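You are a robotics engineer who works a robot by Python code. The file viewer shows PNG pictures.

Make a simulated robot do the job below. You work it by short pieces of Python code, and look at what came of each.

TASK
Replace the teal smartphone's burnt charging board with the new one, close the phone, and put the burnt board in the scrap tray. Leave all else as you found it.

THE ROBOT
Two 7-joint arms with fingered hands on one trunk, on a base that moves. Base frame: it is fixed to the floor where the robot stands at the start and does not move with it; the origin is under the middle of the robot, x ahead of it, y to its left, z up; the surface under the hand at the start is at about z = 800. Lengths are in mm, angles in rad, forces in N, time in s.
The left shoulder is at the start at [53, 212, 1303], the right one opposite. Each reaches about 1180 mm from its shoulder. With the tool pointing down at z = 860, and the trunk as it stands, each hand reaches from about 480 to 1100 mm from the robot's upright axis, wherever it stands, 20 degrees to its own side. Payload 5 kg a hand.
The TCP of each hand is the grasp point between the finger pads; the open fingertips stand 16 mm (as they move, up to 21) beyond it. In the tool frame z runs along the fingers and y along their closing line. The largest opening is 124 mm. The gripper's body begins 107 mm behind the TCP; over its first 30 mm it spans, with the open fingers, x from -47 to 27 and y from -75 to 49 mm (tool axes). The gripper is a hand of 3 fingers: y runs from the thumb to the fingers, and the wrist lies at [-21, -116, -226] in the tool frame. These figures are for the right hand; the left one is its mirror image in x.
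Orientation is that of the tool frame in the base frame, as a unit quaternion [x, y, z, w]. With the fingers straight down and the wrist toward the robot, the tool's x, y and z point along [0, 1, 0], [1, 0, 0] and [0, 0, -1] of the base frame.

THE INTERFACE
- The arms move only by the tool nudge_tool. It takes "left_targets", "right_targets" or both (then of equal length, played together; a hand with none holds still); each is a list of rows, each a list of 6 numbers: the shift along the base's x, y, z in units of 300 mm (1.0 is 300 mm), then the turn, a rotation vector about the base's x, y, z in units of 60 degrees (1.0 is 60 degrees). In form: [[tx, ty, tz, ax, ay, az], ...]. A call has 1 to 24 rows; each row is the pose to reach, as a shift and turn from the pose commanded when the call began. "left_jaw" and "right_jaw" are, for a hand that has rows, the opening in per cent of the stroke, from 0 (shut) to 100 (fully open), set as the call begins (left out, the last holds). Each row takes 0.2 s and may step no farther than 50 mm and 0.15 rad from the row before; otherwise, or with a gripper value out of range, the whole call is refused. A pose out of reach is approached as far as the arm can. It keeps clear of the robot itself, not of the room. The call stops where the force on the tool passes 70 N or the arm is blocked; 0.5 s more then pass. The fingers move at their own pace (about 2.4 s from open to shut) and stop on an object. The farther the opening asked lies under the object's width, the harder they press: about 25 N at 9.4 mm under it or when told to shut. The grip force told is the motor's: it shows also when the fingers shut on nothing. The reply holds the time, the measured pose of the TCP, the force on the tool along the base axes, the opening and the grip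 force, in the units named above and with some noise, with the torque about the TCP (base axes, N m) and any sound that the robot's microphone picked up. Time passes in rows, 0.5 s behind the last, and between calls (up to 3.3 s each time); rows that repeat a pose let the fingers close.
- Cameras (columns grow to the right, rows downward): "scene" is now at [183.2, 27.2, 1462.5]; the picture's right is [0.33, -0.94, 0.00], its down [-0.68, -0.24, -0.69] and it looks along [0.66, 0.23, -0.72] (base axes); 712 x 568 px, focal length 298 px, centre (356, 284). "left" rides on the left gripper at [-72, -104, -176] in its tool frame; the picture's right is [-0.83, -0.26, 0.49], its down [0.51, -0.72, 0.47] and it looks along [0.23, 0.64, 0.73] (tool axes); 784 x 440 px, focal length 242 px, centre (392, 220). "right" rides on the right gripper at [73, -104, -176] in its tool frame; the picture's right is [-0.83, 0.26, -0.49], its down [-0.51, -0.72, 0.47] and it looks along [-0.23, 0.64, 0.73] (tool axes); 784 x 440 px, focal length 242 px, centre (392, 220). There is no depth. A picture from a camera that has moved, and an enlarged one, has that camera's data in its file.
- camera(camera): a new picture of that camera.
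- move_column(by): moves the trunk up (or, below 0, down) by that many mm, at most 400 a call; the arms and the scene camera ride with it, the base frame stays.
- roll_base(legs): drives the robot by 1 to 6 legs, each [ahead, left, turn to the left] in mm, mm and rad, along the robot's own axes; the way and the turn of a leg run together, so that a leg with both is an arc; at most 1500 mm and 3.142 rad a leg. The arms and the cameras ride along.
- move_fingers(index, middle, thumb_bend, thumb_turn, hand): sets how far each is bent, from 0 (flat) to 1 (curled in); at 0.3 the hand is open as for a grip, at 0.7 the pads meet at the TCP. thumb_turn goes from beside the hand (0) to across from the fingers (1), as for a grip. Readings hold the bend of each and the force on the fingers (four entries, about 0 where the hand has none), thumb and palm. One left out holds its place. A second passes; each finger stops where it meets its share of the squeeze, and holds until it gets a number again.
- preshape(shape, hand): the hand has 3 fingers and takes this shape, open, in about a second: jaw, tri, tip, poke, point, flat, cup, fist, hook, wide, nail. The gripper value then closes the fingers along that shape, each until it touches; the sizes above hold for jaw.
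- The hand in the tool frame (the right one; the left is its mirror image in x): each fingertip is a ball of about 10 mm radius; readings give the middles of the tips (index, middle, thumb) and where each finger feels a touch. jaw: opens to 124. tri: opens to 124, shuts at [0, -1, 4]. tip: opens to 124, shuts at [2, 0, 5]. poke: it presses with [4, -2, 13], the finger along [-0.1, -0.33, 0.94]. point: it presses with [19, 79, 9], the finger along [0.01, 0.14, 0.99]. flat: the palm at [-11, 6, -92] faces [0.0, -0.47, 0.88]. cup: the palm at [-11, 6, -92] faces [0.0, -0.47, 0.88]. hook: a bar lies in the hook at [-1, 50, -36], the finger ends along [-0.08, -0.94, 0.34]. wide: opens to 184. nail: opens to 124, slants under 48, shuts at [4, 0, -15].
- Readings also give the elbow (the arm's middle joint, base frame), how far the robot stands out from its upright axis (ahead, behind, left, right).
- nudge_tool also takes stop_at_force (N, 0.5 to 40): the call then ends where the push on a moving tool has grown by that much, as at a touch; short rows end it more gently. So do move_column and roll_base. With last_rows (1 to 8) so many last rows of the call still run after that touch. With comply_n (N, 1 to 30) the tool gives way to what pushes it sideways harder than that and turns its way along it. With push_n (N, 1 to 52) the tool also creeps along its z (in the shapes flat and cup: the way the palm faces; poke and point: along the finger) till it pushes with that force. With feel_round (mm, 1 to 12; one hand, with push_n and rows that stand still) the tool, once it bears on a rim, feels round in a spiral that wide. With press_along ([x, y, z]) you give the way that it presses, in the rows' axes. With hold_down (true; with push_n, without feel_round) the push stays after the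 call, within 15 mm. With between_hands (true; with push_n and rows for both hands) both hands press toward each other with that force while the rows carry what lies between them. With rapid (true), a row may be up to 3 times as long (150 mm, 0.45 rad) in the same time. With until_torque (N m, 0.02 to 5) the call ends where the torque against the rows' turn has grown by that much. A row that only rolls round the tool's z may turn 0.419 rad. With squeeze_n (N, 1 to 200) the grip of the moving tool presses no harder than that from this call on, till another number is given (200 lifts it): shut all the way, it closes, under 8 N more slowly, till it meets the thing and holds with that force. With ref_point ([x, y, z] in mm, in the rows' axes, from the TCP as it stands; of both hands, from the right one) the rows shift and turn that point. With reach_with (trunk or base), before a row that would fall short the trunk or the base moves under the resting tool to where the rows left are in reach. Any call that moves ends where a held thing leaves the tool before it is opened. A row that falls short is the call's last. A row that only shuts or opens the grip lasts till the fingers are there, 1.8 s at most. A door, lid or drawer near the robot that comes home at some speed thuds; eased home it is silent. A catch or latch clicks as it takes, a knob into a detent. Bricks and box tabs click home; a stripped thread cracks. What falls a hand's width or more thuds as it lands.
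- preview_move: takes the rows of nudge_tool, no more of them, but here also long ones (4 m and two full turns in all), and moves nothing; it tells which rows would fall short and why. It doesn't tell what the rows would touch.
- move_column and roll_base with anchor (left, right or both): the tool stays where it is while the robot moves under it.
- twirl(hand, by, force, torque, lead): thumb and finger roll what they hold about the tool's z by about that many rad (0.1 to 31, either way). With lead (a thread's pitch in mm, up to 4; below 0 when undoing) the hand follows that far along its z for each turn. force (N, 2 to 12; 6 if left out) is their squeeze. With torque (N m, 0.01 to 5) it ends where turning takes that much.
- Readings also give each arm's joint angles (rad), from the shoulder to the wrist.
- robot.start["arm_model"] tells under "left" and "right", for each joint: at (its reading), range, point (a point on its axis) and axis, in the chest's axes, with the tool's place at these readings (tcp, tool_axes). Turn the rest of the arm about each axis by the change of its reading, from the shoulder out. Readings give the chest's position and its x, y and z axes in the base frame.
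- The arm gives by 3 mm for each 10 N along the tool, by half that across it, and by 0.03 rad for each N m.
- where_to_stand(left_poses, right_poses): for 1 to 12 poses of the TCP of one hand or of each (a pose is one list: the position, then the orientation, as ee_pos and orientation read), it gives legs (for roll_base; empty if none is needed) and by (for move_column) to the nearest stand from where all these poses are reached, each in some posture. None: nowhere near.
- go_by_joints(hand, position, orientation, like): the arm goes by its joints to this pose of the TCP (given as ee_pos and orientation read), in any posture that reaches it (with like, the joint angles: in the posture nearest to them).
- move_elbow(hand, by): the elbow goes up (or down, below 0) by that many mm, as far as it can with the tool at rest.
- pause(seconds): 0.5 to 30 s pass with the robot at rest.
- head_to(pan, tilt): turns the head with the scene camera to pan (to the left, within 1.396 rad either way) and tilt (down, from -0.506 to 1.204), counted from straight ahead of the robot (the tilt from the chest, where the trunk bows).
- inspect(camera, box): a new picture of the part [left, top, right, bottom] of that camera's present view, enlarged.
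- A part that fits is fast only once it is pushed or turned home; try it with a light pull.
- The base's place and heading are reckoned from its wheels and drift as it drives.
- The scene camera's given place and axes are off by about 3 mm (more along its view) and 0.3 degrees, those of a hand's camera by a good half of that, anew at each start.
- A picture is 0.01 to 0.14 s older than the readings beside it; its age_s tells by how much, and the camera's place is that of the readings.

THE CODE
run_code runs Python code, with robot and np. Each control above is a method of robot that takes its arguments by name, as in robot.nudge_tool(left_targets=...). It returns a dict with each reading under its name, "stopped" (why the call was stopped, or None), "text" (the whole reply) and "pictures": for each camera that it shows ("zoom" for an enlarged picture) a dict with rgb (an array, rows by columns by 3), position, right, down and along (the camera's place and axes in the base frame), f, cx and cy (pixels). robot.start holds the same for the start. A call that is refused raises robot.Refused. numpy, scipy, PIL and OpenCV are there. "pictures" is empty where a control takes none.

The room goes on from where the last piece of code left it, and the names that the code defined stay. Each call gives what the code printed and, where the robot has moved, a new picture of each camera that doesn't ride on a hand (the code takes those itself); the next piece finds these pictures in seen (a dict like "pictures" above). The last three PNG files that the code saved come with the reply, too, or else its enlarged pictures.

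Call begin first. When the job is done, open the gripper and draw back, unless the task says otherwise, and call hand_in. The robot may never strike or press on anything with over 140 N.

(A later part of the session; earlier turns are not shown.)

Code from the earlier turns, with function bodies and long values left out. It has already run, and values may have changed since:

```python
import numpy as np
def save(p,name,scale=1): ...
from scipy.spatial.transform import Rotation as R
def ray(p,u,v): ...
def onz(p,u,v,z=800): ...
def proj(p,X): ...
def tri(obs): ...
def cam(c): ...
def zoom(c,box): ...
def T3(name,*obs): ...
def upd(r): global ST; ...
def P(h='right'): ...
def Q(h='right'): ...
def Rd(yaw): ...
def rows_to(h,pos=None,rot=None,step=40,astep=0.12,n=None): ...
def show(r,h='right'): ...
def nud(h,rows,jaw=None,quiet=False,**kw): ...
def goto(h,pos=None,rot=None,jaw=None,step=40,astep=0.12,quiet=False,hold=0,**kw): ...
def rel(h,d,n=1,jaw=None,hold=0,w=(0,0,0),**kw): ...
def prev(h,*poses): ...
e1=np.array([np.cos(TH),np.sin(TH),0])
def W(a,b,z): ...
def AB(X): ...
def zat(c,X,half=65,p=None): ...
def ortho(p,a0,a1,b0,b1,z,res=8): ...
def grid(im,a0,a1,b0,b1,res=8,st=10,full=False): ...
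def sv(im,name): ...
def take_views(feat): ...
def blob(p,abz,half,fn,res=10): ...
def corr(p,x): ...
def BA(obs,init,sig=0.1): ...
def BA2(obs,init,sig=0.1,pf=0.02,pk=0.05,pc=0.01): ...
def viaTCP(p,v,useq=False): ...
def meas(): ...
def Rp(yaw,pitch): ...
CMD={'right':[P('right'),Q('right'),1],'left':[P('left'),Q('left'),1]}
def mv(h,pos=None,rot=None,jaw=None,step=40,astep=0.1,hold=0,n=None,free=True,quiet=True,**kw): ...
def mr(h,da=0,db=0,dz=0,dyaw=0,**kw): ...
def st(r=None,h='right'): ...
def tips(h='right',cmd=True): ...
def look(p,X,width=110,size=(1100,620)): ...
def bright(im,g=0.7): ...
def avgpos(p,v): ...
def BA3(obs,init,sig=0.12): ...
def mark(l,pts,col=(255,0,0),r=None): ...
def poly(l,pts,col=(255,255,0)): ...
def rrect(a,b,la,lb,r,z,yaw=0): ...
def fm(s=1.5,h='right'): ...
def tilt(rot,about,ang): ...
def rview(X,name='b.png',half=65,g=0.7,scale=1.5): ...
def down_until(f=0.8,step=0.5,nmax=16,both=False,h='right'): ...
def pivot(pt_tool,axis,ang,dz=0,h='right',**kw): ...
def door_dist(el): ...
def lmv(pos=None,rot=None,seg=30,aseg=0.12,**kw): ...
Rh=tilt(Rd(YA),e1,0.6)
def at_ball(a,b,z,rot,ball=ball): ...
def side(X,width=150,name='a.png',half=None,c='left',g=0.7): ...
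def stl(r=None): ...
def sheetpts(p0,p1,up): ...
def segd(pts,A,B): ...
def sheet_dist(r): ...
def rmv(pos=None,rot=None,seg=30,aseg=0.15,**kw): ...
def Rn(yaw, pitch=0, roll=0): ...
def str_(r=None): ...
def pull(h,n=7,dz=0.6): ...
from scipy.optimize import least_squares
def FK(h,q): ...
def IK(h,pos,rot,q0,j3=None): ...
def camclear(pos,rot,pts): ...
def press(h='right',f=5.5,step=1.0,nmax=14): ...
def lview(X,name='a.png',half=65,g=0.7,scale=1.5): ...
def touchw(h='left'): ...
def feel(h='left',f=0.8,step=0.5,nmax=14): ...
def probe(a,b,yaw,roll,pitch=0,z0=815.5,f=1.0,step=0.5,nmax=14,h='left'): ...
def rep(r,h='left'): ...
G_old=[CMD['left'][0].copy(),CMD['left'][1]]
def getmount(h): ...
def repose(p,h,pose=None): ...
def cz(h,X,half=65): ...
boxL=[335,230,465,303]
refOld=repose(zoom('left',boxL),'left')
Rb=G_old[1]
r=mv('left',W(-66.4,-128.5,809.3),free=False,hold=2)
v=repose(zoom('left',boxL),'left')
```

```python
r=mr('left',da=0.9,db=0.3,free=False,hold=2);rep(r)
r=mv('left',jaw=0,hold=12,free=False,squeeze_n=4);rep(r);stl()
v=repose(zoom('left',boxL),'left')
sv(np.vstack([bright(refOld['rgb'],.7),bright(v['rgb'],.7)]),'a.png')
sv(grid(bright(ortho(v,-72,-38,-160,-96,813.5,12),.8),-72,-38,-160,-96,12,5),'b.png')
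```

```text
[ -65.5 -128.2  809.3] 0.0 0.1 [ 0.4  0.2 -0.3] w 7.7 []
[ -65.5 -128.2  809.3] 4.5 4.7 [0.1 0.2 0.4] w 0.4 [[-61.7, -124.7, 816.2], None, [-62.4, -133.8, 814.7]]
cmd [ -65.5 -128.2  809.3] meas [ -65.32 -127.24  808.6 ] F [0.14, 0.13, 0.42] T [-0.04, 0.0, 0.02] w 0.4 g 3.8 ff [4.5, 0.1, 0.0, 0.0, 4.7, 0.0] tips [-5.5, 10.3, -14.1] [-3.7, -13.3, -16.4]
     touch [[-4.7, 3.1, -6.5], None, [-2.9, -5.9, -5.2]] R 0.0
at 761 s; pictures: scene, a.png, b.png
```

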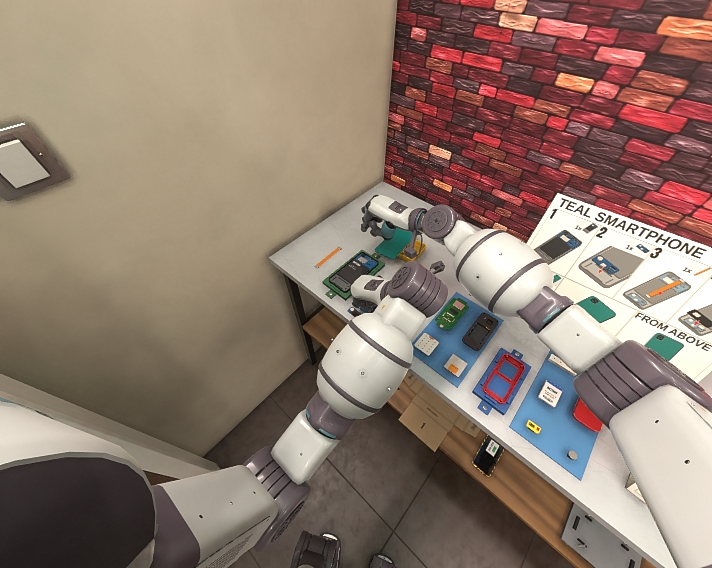

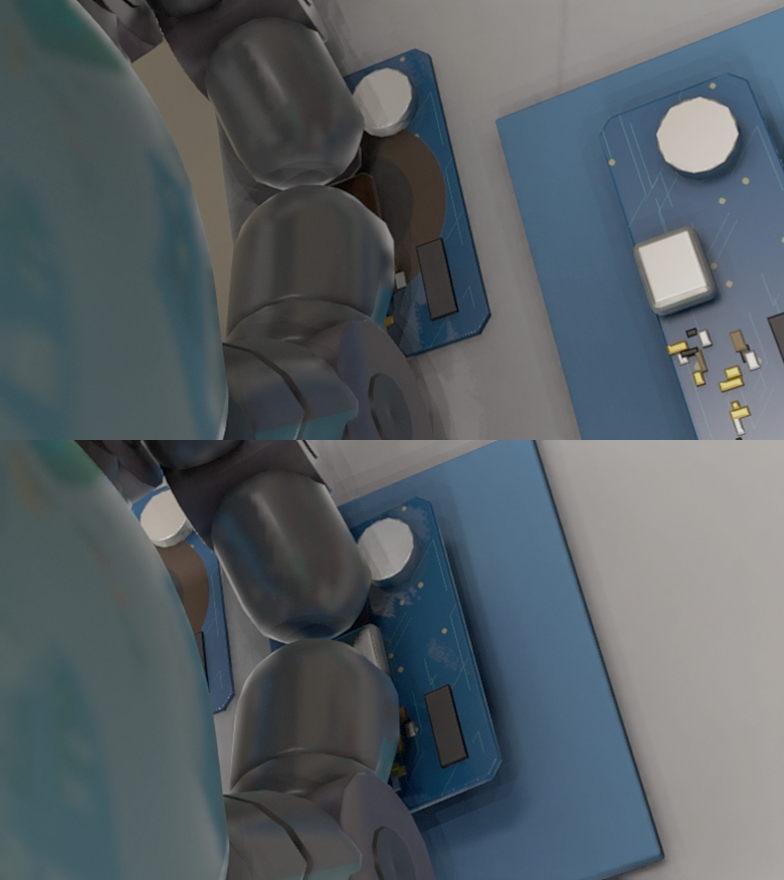

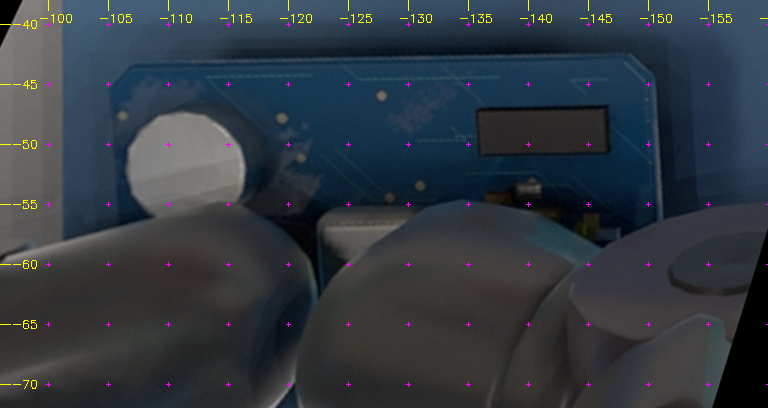

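```python
G_new=[CMD['left'][0].copy(),CMD['left'][1]]
r=mr('left',dz=3,step=1,hold=1,free=False);rep(r)
v1=repose(zoom('left',boxL),'left')
r=mr('left',dz=27,step=3,hold=1,free=False);rep(r)
v2=repose(zoom('left',boxL),'left')
sv(np.vstack([bright(v1['rgb'],.7),bright(v2['rgb'],.7)]),'a.png')
sv(grid(bright(ortho(v2,-72,-38,-160,-96,843.5,12),.8),-72,-38,-160,-96,12,5),'b.png')
```

```text
[ -65.5 -128.2  812.3] 4.2 4.4 [-0.4  0.3 -0.1] w 0.3 [[-62.8, -123.5, 818.0], None, [-62.7, -133.5, 818.9]]
[ -65.5 -128.2  839.3] 4.1 4.3 [-0.2  0.5  0.8] w 0.3 [[-62.1, -124.1, 845.1], None, [-62.3, -133.1, 845.7]]
at 764 s; pictures: scene, a.png, b.png
```

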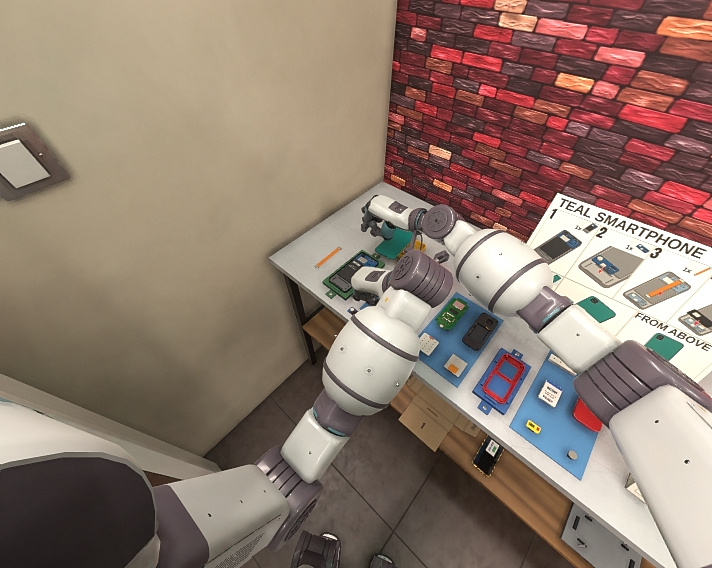

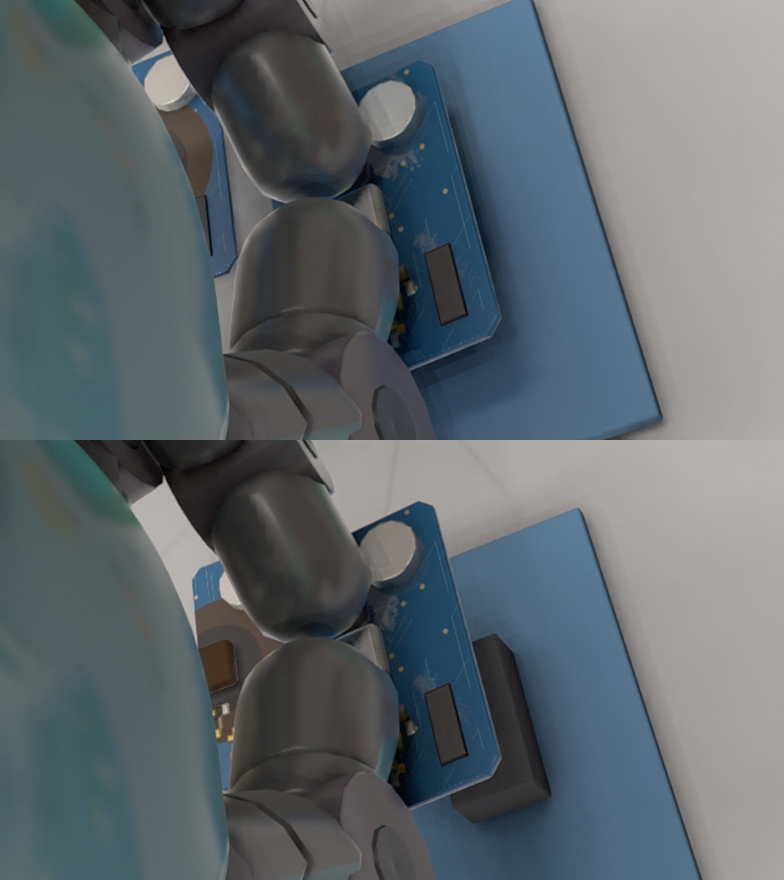

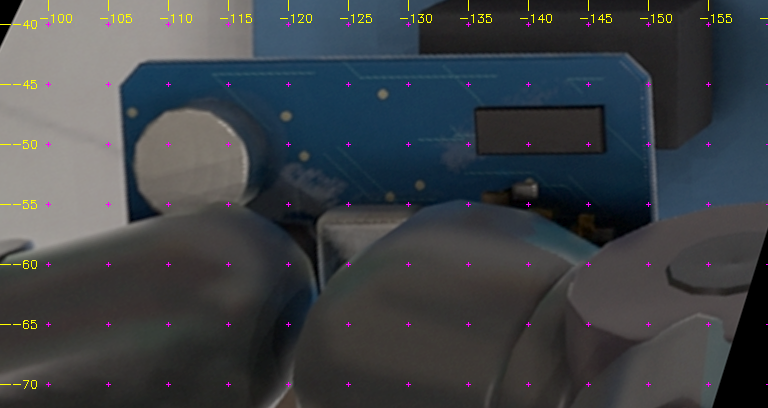

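```python
r=mv('left',W(-68,-5,839.3),step=6,hold=1);rep(r)
r=mv('left',W(-68,-5,824),step=3,hold=1);rep(r)
r=rmv(W(45,-4,850),Rh)
vL=repose(zoom('left',boxL),'left');vR=cz('right',W(-56,-5,822))
save(dict(rgb=bright(vL['rgb'],.7)),'a.png',2);save(dict(rgb=bright(vR['rgb'],.7)),'b.png',2)
```

```text
[-67.99  -5.02 839.22] 4.2 4.3 [-0.3  0.5  0.3] w 0.0 [[-64.8, -1.9, 844.6], None, [-64.1, -10.8, 844.2]]
[-68.07  -4.91 823.93] 4.2 4.2 [-0.2  0.1 -0.8] w 0.0 [[-65.2, -1.6, 829.3], None, [-63.8, -10.5, 829.1]]
R elbow [ -43.12 -654.06 1017.5 ] sheet 114
at 773 s; pictures: scene, a.png, b.png
```

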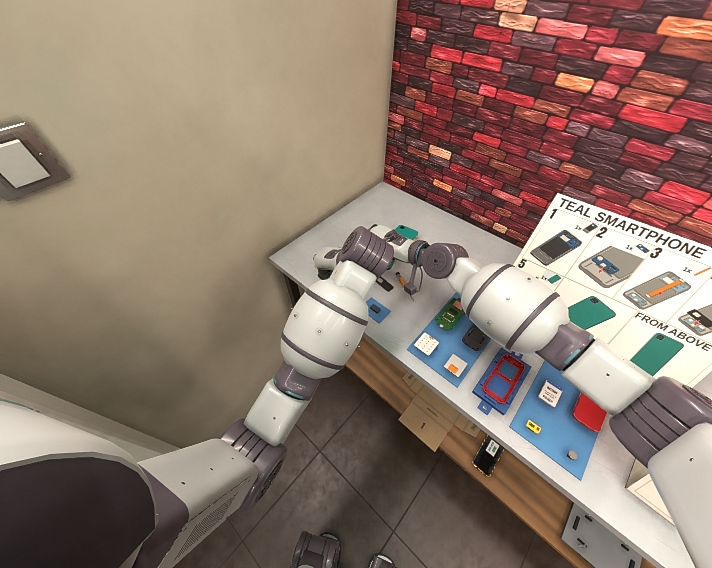

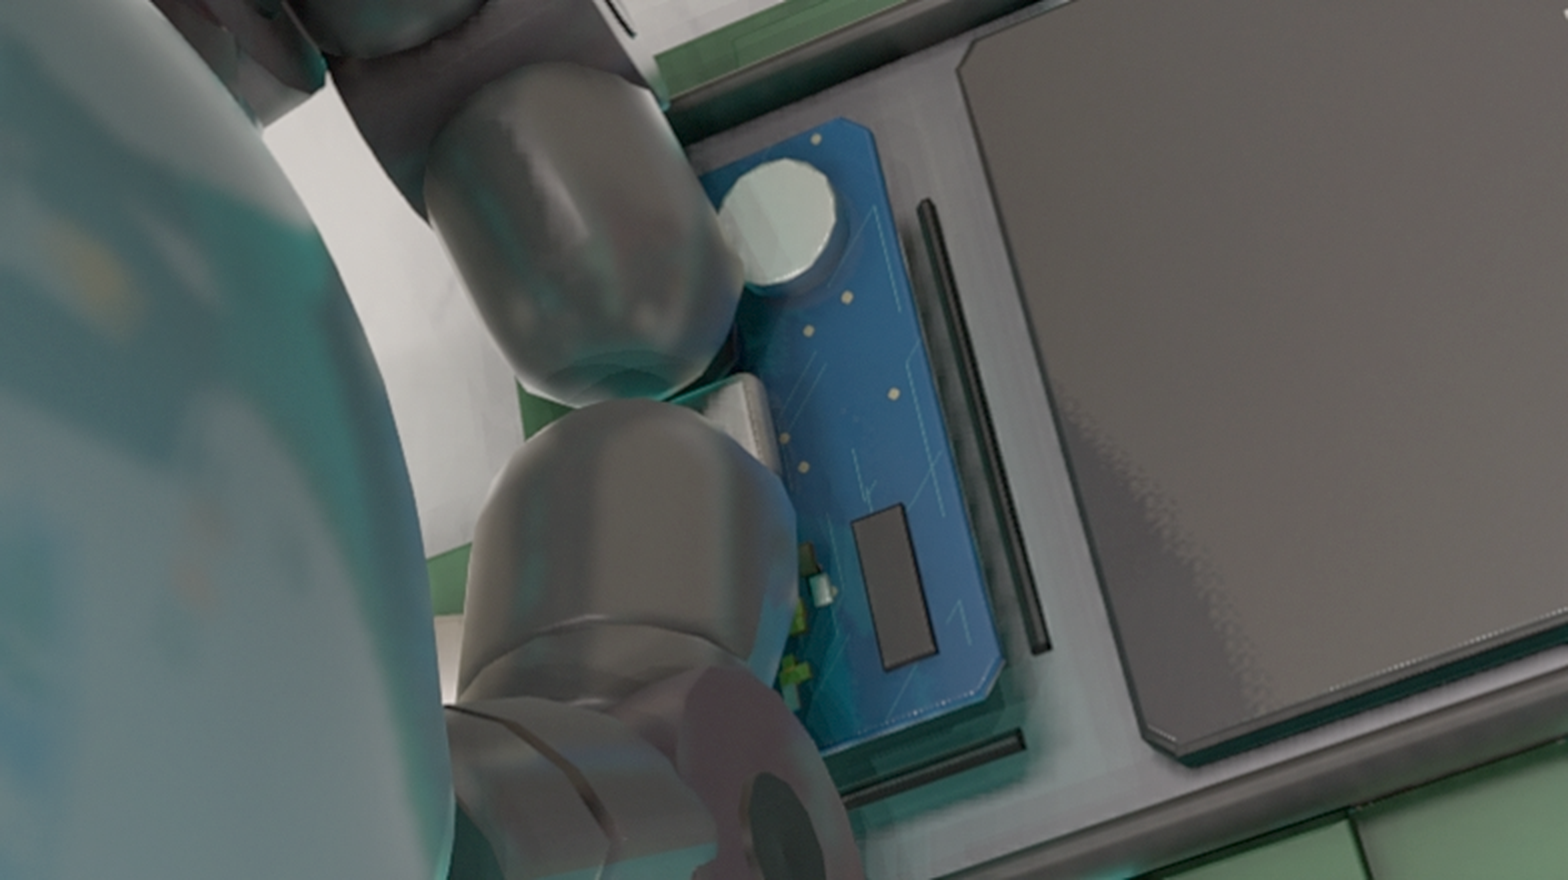

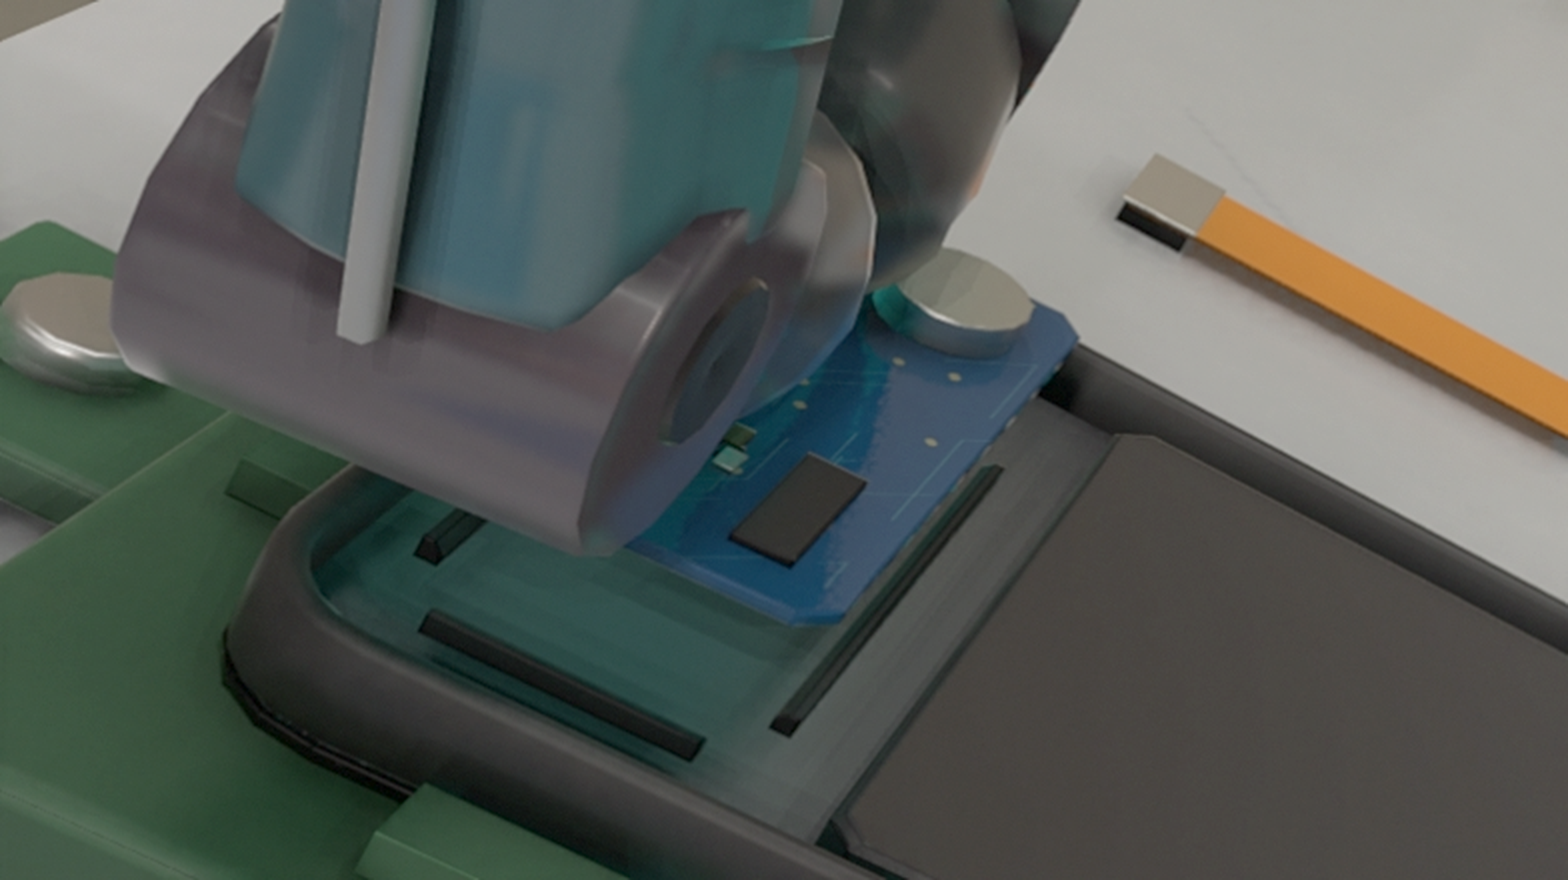

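```python
M=np.array([(-47.6,-105.4,0),(-48.2,-118.8,0),(-51.6,-120.1,0),(-46.5,-127.3,0),(-55.1,-127.3,0),(-54.2,-130.0,0),(-47.7,-135.1,.3),(-51.7,-135.1,.3),(-47.9,-146.2,.3),(-51.8,-146.2,.3)])
M=M-np.array([-53.35,-127.25,0]);M=R.from_euler('z',0.009).apply(M)
uL=np.array([(816,139),(847,297),(809,330),(894,394),(785,438),(804,467),(902,504),(852,521),(938,652),(886,670)])/2
iR=[1,2,3,4,5,6,7,8,9];uR=np.array([(954,377),(898,362),(931,442),(805,382),(800,405),(866,483),(810,454),(792,562),(730,535)])/2
sL=np.array([(1042,652),(925,201),(1024,740)])/2;sR=np.array([(783,731),(993,467),(698,750)])/2
def BW(x,m): 
    p=R.from_rotvec(x[3:6]).apply(m)+x[:3];return np.array([W(*q) for q in p])
S=[onz(vL,*u,z) for u,z in zip(sL,[814.6,815.2,814.6])] if True else None
print([AB(s).round(1) for s in S]);print([AB(onz(vR,*u,z)).round(1) for u,z in zip(sR,[814.6,815.2,814.6])])
def fL(x): return np.concatenate([np.array(proj(vL,X))-u for X,u in zip(BW(x,M),uL)])
s=least_squares(fL,[-56,-5,828,0,0,0]);print('L only',s.x.round(3),np.abs(s.fun).max())
def fB(x):
    q=dict(vR);q['position']=vR['position']+x[6:9]
    e=list(fL(x))+list(np.concatenate([np.array(proj(q,X))-u for X,u in zip(BW(x,M[iR]),uR)]))
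    e+=list(np.concatenate([np.array(proj(q,X))-u for X,u in zip(S,sR)])*0.5)+list(x[6:9]*0.2)
    return np.array(e)
s=least_squares(fB,[-56,-5,828,0,0,0,0,0,0]);print('both',s.x.round(3),np.abs(s.fun).max());xb=s.x
sv(grid(bright(ortho(vL,-78,-38,-36,32,814.6,14),.7),-78,-38,-36,32,14,5),'b.png')
np.set_printoptions(precision=3);print(xb)
```

```text
[array([-46.2, -21.1, 814.6]), array([-46. ,  16.2, 815.2]), array([-49. , -26.6, 814.6])]
[array([-45.3, -21.7, 814.6]), array([-45.8,  16.3, 815.2]), array([-48.4, -26.9, 814.6])]
L only [-56.06  -3.99 825.17   0.06  -0.01  -0.01] 1.699111118990345
both [-55.39  -5.21 827.34   0.03  -0.03  -0.    -0.31   0.62  -0.13] 2.23702399765034
[-55.39   -5.214 827.336   0.027  -0.032  -0.004  -0.309   0.622  -0.128]
at 773 s; pictures: b.png
```

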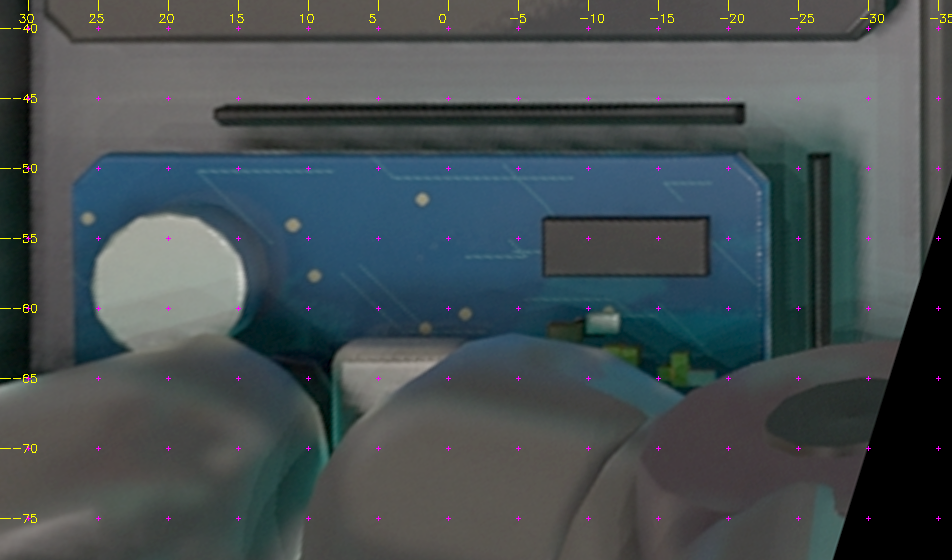

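```python
r=mv('left',W(-68.6,-2.4,816.5),step=2,hold=2,free=False);rep(r)
def both(n1='a.png',n2='b.png',z=815.3):
    global vL,vR
    vL=repose(zoom('left',boxL),'left');vR=cz('right',W(-56,-5,818))
    sv(np.vstack([grid(bright(ortho(v,-72,-40,-34,30,z,14),.7),-72,-40,-34,30,14,5) for v in (vL,vR)]),n1)
    save(dict(rgb=bright(vR['rgb'],.7)),n2,1.5)
both()
```

```text
[-68.6  -2.4 816.5] 4.1 4.1 [ 0.   0.2 -0.1] w 0.0 [[-65.8, 0.8, 821.9], None, [-64.7, -8.1, 821.9]]
at 775 s; pictures: scene, a.png, b.png
```

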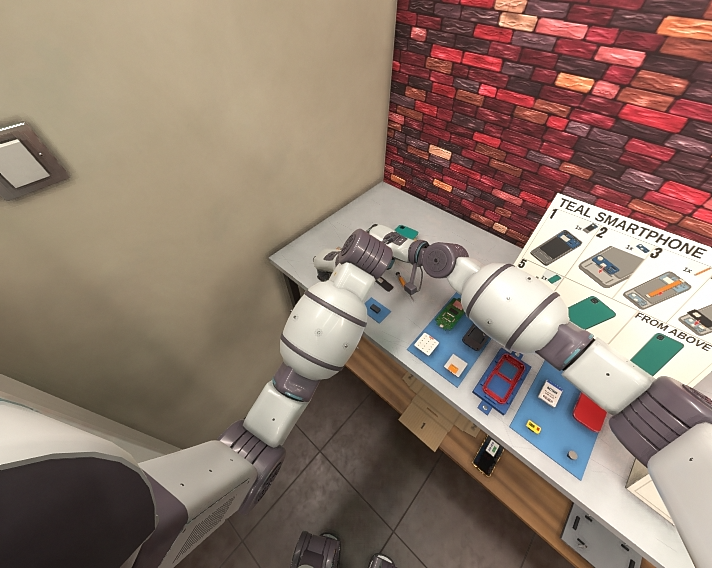

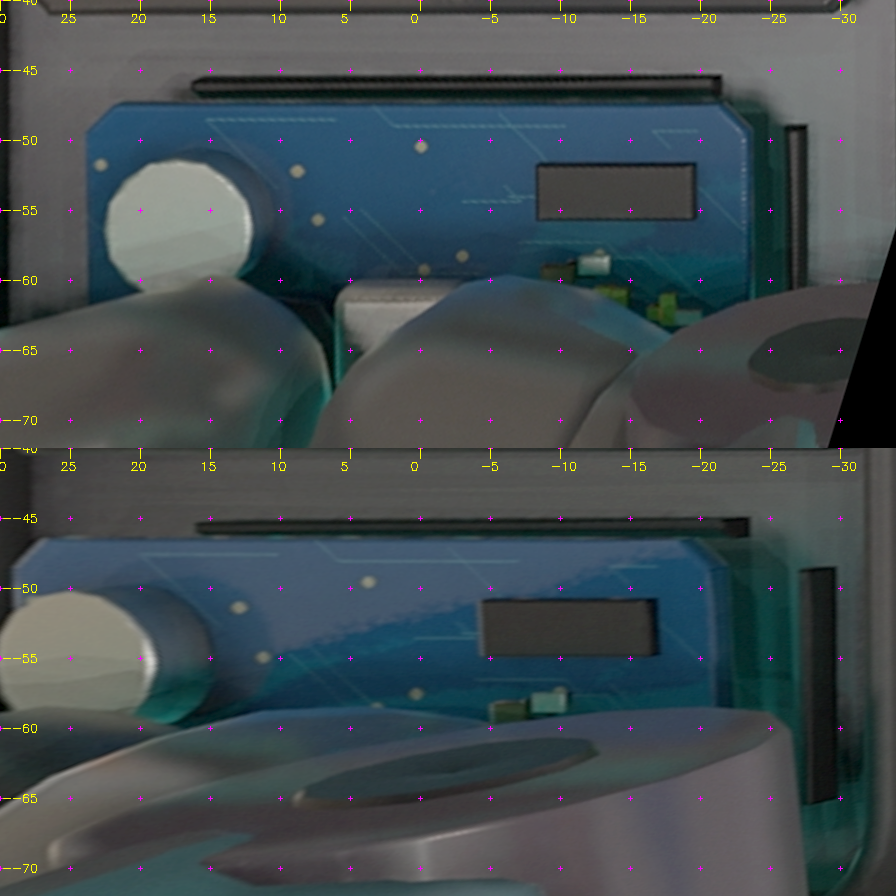

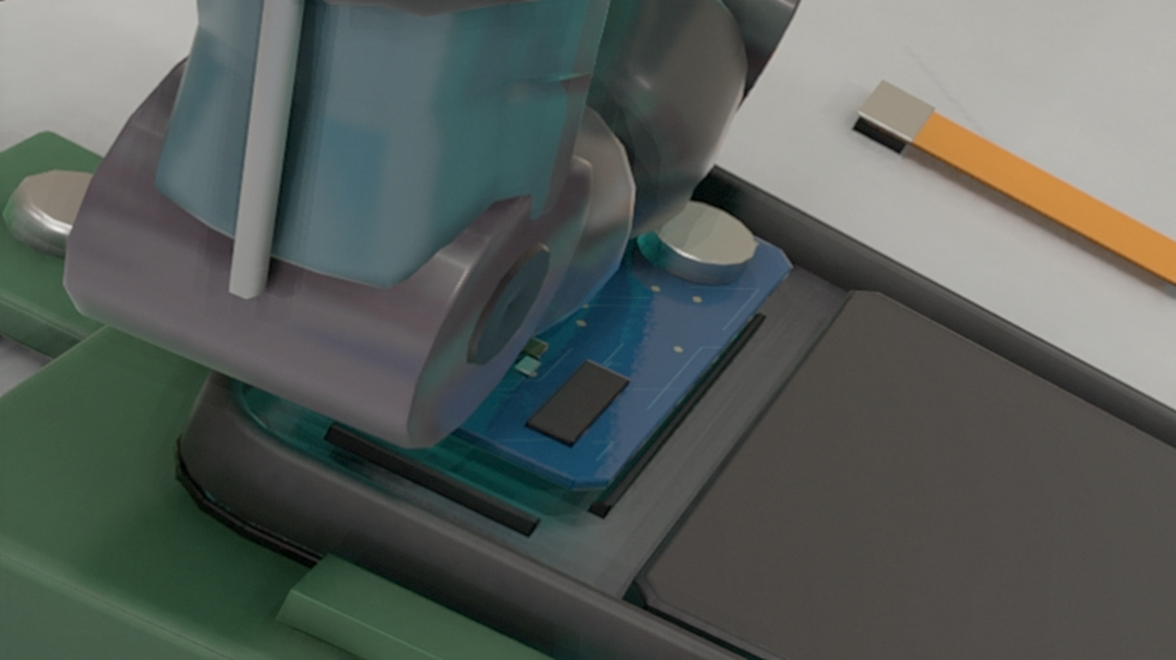

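```python
r=mv('left',W(-68.8,-2.6,815.2),hold=1,free=False);rep(r)
for i in range(7):
    r=mr('left',dz=-0.5,hold=2,free=False);rep(r)
    if r['left_mean force'][2]>0.9 or r['stopped']: break
both()
```

```text
[-68.8  -2.6 815.2] 4.4 5.3 [ 0.3 -0.2  0.7] w 0.0 [[-66.1, 1.4, 820.7], None, [-65.6, -8.5, 820.3]]
[-68.8  -2.6 814.7] 4.7 6.0 [ 0.3 -0.   1. ] w 0.0 [[-65.9, 2.5, 820.0], None, [-66.8, -8.6, 819.8]]
at 776 s; pictures: scene, a.png, b.png
```

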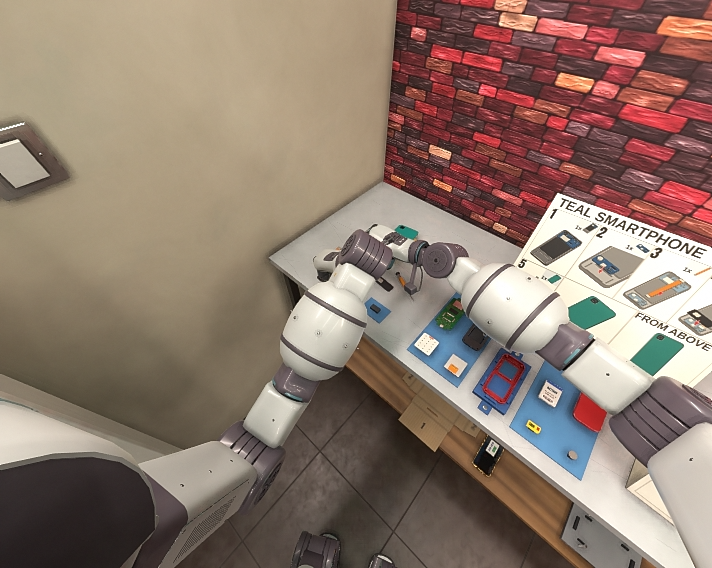

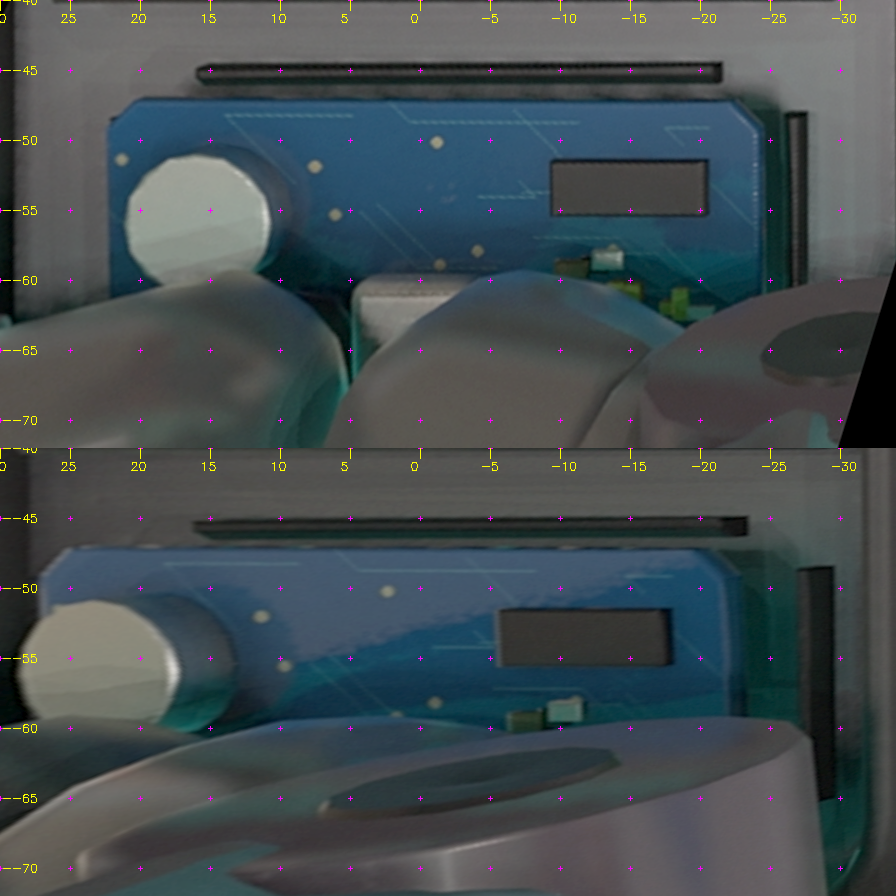

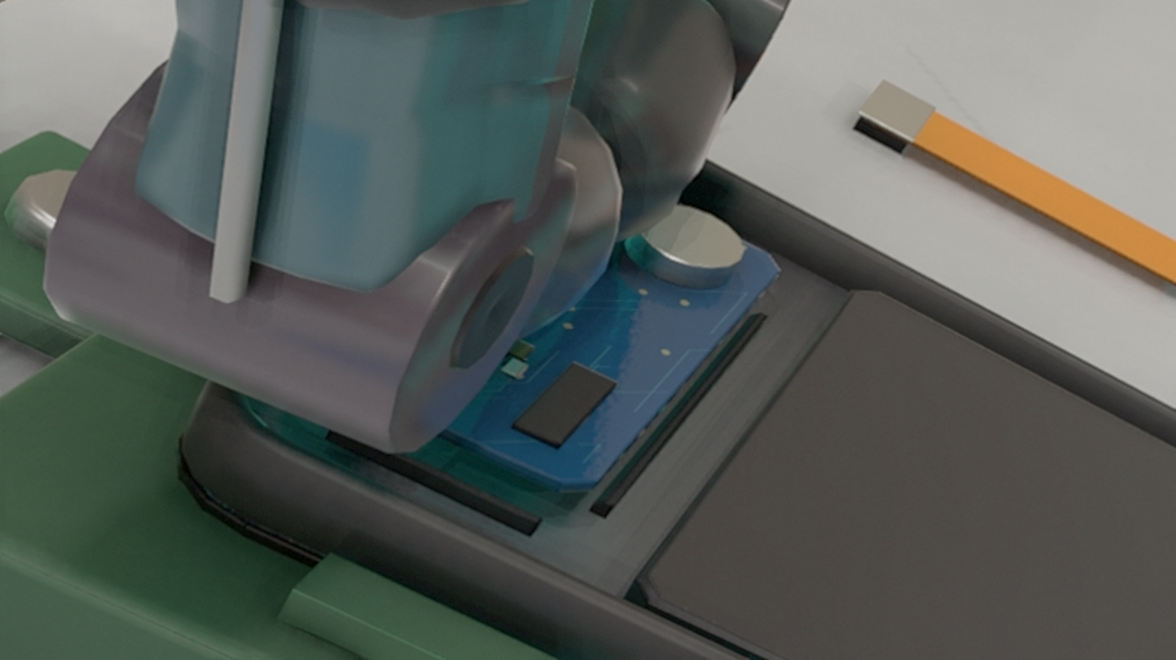

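```python
r=mr('left',dz=0.6,hold=1,free=False);rep(r)
r=mr('left',da=1.0,dyaw=0.015,hold=2,free=False);rep(r)
for i in range(8):
    r=mr('left',dz=-0.5,hold=2,free=False);rep(r)
    if r['left_mean force'][2]>1.2 or r['stopped']: break
both()
```

```text
[-68.8  -2.6 815.3] 4.6 5.0 [0.7 0.9 0.8] w 0.0 [[-65.5, 1.8, 820.1], None, [-65.8, -7.1, 820.7]]
[-67.8  -2.6 815.3] 4.2 4.2 [ 0.1 -0.3 -0. ] w 0.0 [[-64.6, 0.8, 820.8], None, [-63.9, -8.0, 820.2]]
[-67.8  -2.6 814.8] 4.2 4.2 [-0.1 -0.2  0. ] w 0.0 [[-64.1, 0.4, 819.9], None, [-63.6, -8.2, 819.4]]
[-67.8  -2.6 814.3] 4.3 4.2 [-0.2  0.2  0.1] w 0.0 [[-64.4, 0.7, 820.3], None, [-63.4, -8.4, 818.9]]
[-67.8  -2.6 813.8] 4.1 4.1 [ 0.2 -0.2 -0.5] w 0.0 [[-65.0, 1.9, 819.6], None, [-63.4, -7.4, 818.7]]
[-67.8  -2.6 813.3] 4.3 4.1 [-0.2 -0.3  0.4] w 0.0 [[-64.6, 1.9, 818.5], None, [-63.8, -6.6, 819.4]]
[-67.8  -2.6 812.8] 4.8 4.2 [-0.2  0.2  0.8] w 0.0 [[-65.3, 1.9, 818.2], None, [-62.9, -6.6, 818.7]]
[-67.8  -2.6 812.3] 5.0 4.4 [ 0.6 -0.   0.9] w 0.0 [[-64.4, 1.3, 817.9], None, [-63.8, -7.6, 818.5]]
[-67.8  -2.6 811.8] 5.4 5.2 [-0.2  0.1  1.4] w 0.0 [[-64.1, 1.9, 817.7], None, [-63.7, -7.9, 818.3]]
at 783 s; pictures: scene, a.png, b.png
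```

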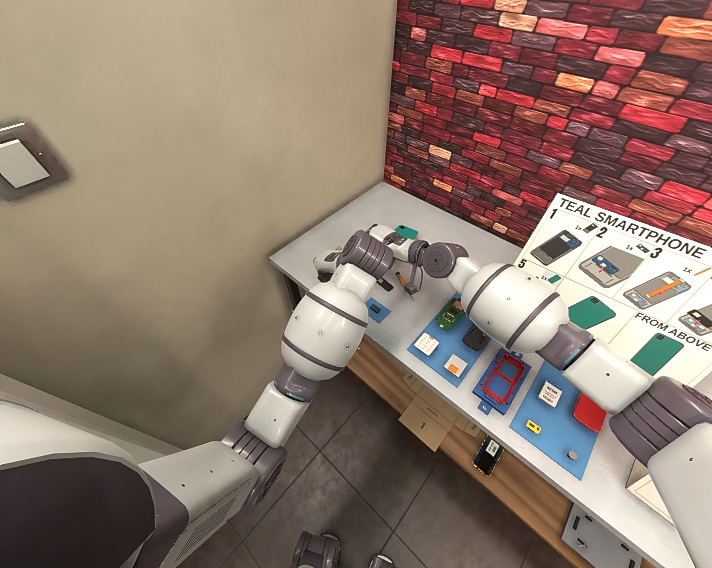

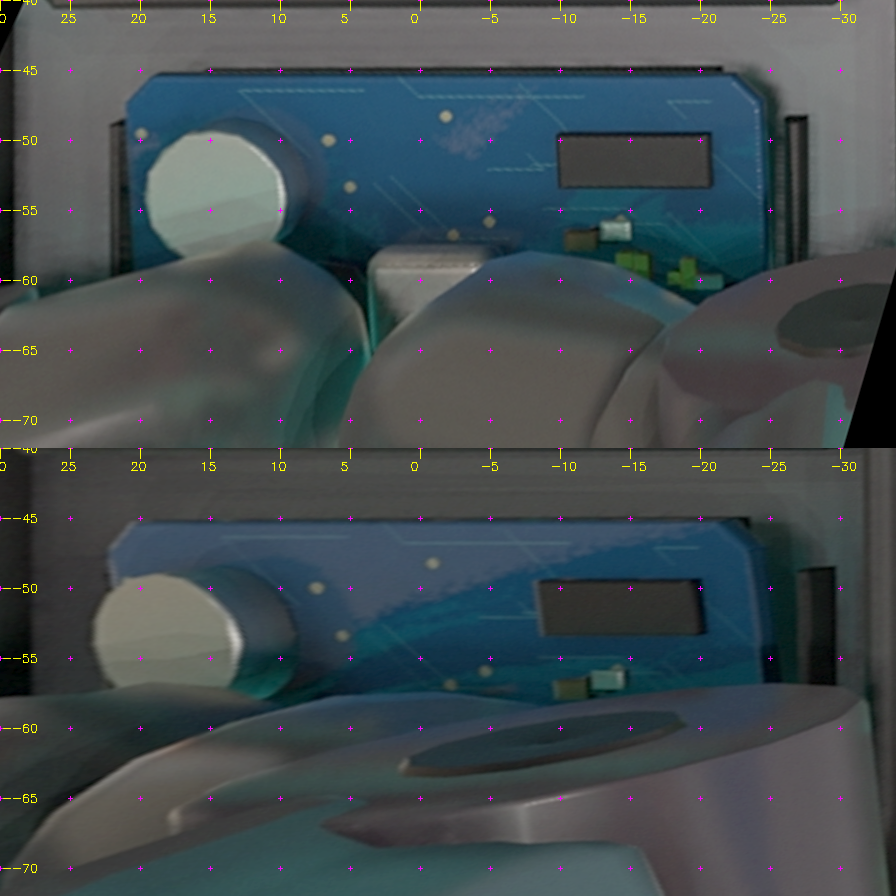

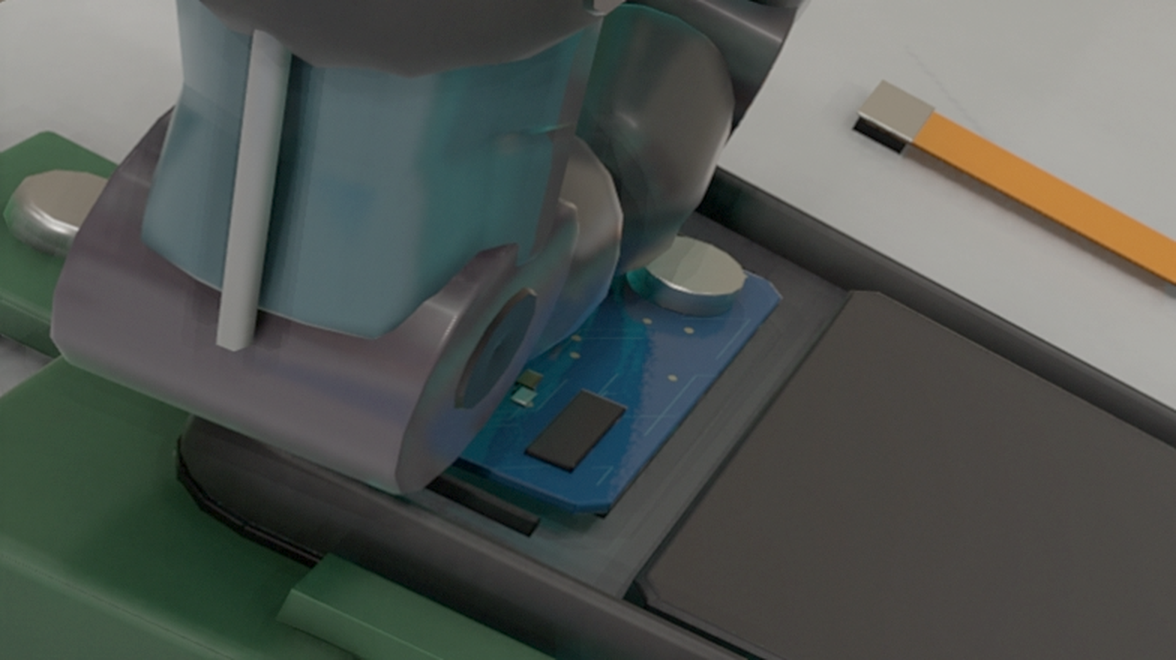

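```python
r=mr('left',dz=0.3,hold=1,free=False);rep(r)
for i in range(5):
    r=mr('left',da=-0.45,hold=2,free=False);rep(r)
    F=np.array(r['left_mean force'])
    if F@e1>2.2 or r['stopped']: break
both()
```

```text
[-67.8  -2.6 812.1] 5.0 4.6 [0.1 0.2 0.8] w 0.0 [[-64.8, 1.8, 817.6], None, [-63.3, -7.8, 818.0]]
[-68.25  -2.6  812.1 ] 4.7 4.7 [-0.4  0.1  0.2] w 0.3 [[-65.7, 1.1, 817.7], None, [-63.8, -8.0, 818.8]]
[-68.7  -2.6 812.1] 5.0 5.4 [0.4 0.2 0.6] w 1.0 [[-65.2, 2.4, 818.8], None, [-65.3, -8.0, 818.4]]
[-69.15  -2.6  812.1 ] 4.4 5.6 [ 1.  -0.3  0.7] w 1.1 [[-65.5, 1.8, 817.1], None, [-67.1, -9.4, 818.3]]
[-69.6  -2.6 812.1] 8.2 5.1 [2.8 0.5 1.6] w 0.5 [[-70.6, 5.7, 818.0], None, [-66.9, -9.9, 818.3]]
at 786 s; pictures: scene, a.png, b.png
```

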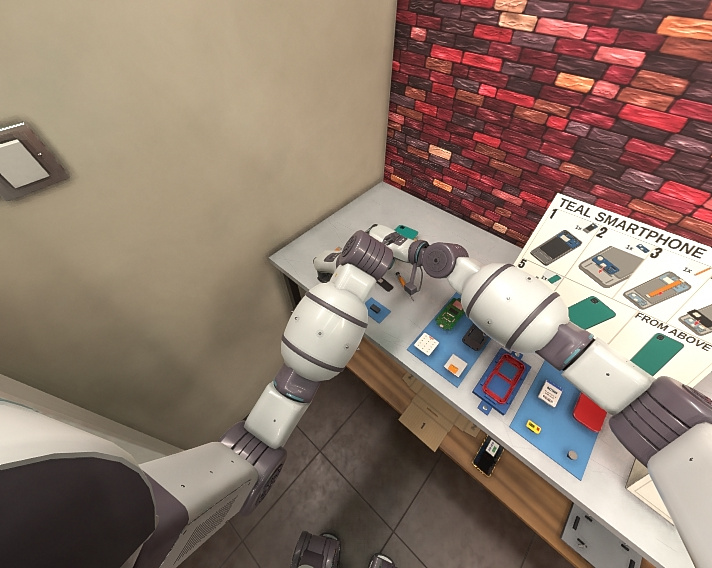

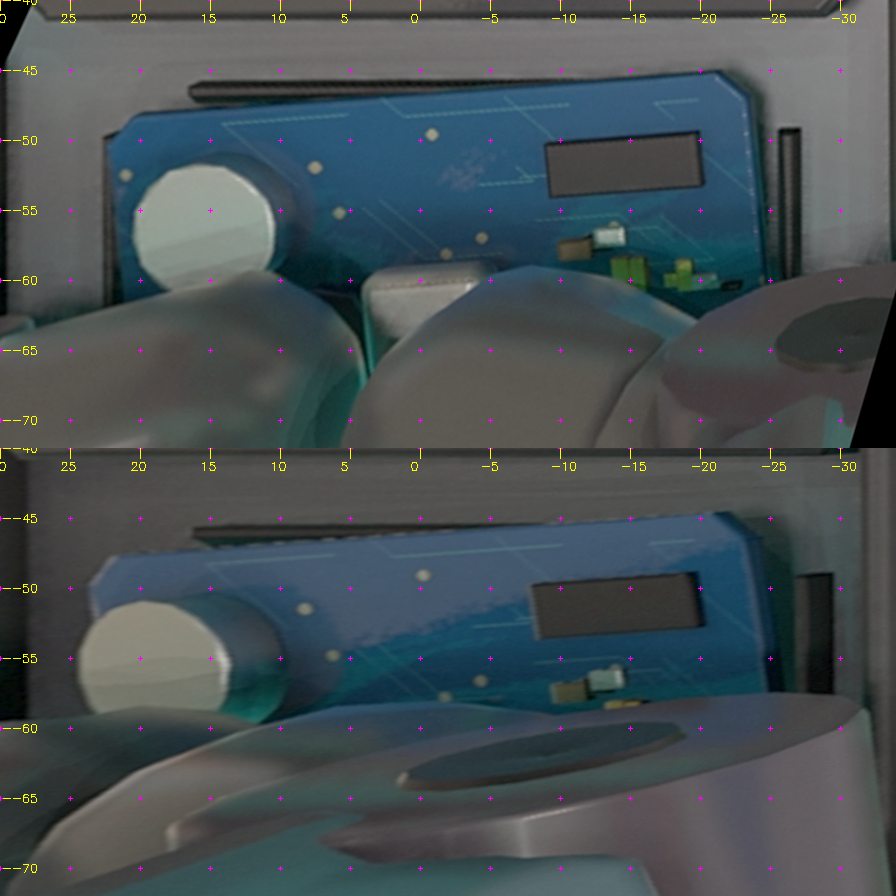

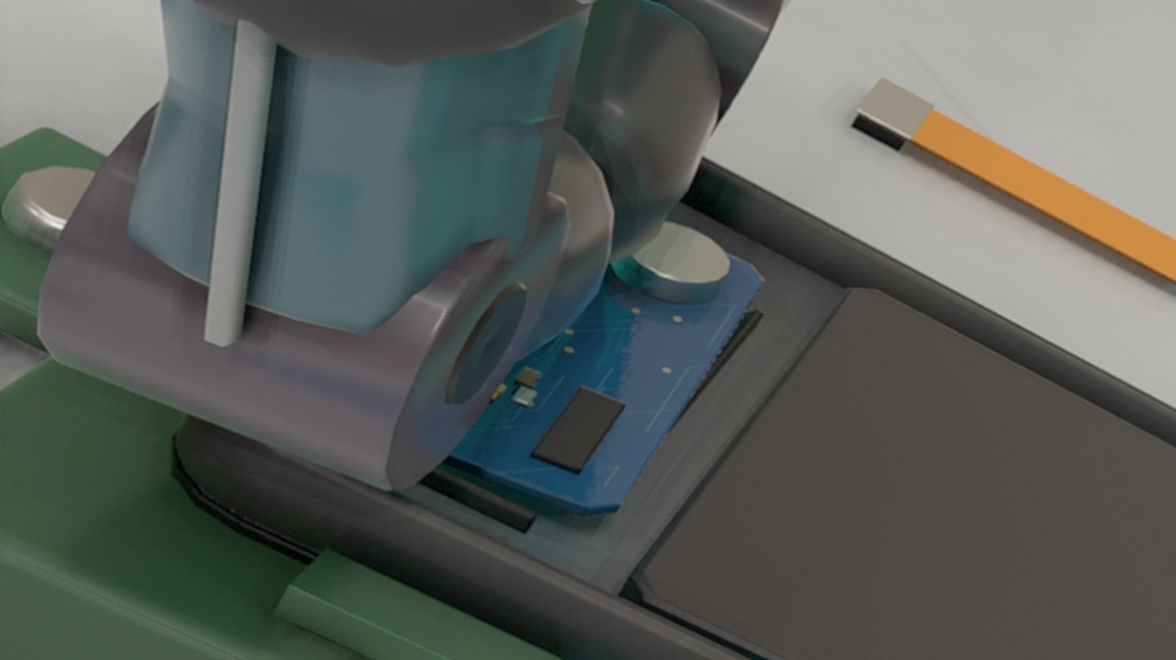

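```python
r=mr('left',dz=0.9,da=0.3,hold=2,free=False);rep(r)
both()
```

```text
[-69.3  -2.6 813. ] 9.1 5.6 [4.8 0.6 0.1] w 0.5 [[-69.8, 5.8, 819.2], None, [-67.5, -9.0, 818.9]]
at 787 s; pictures: scene, a.png, b.png
```

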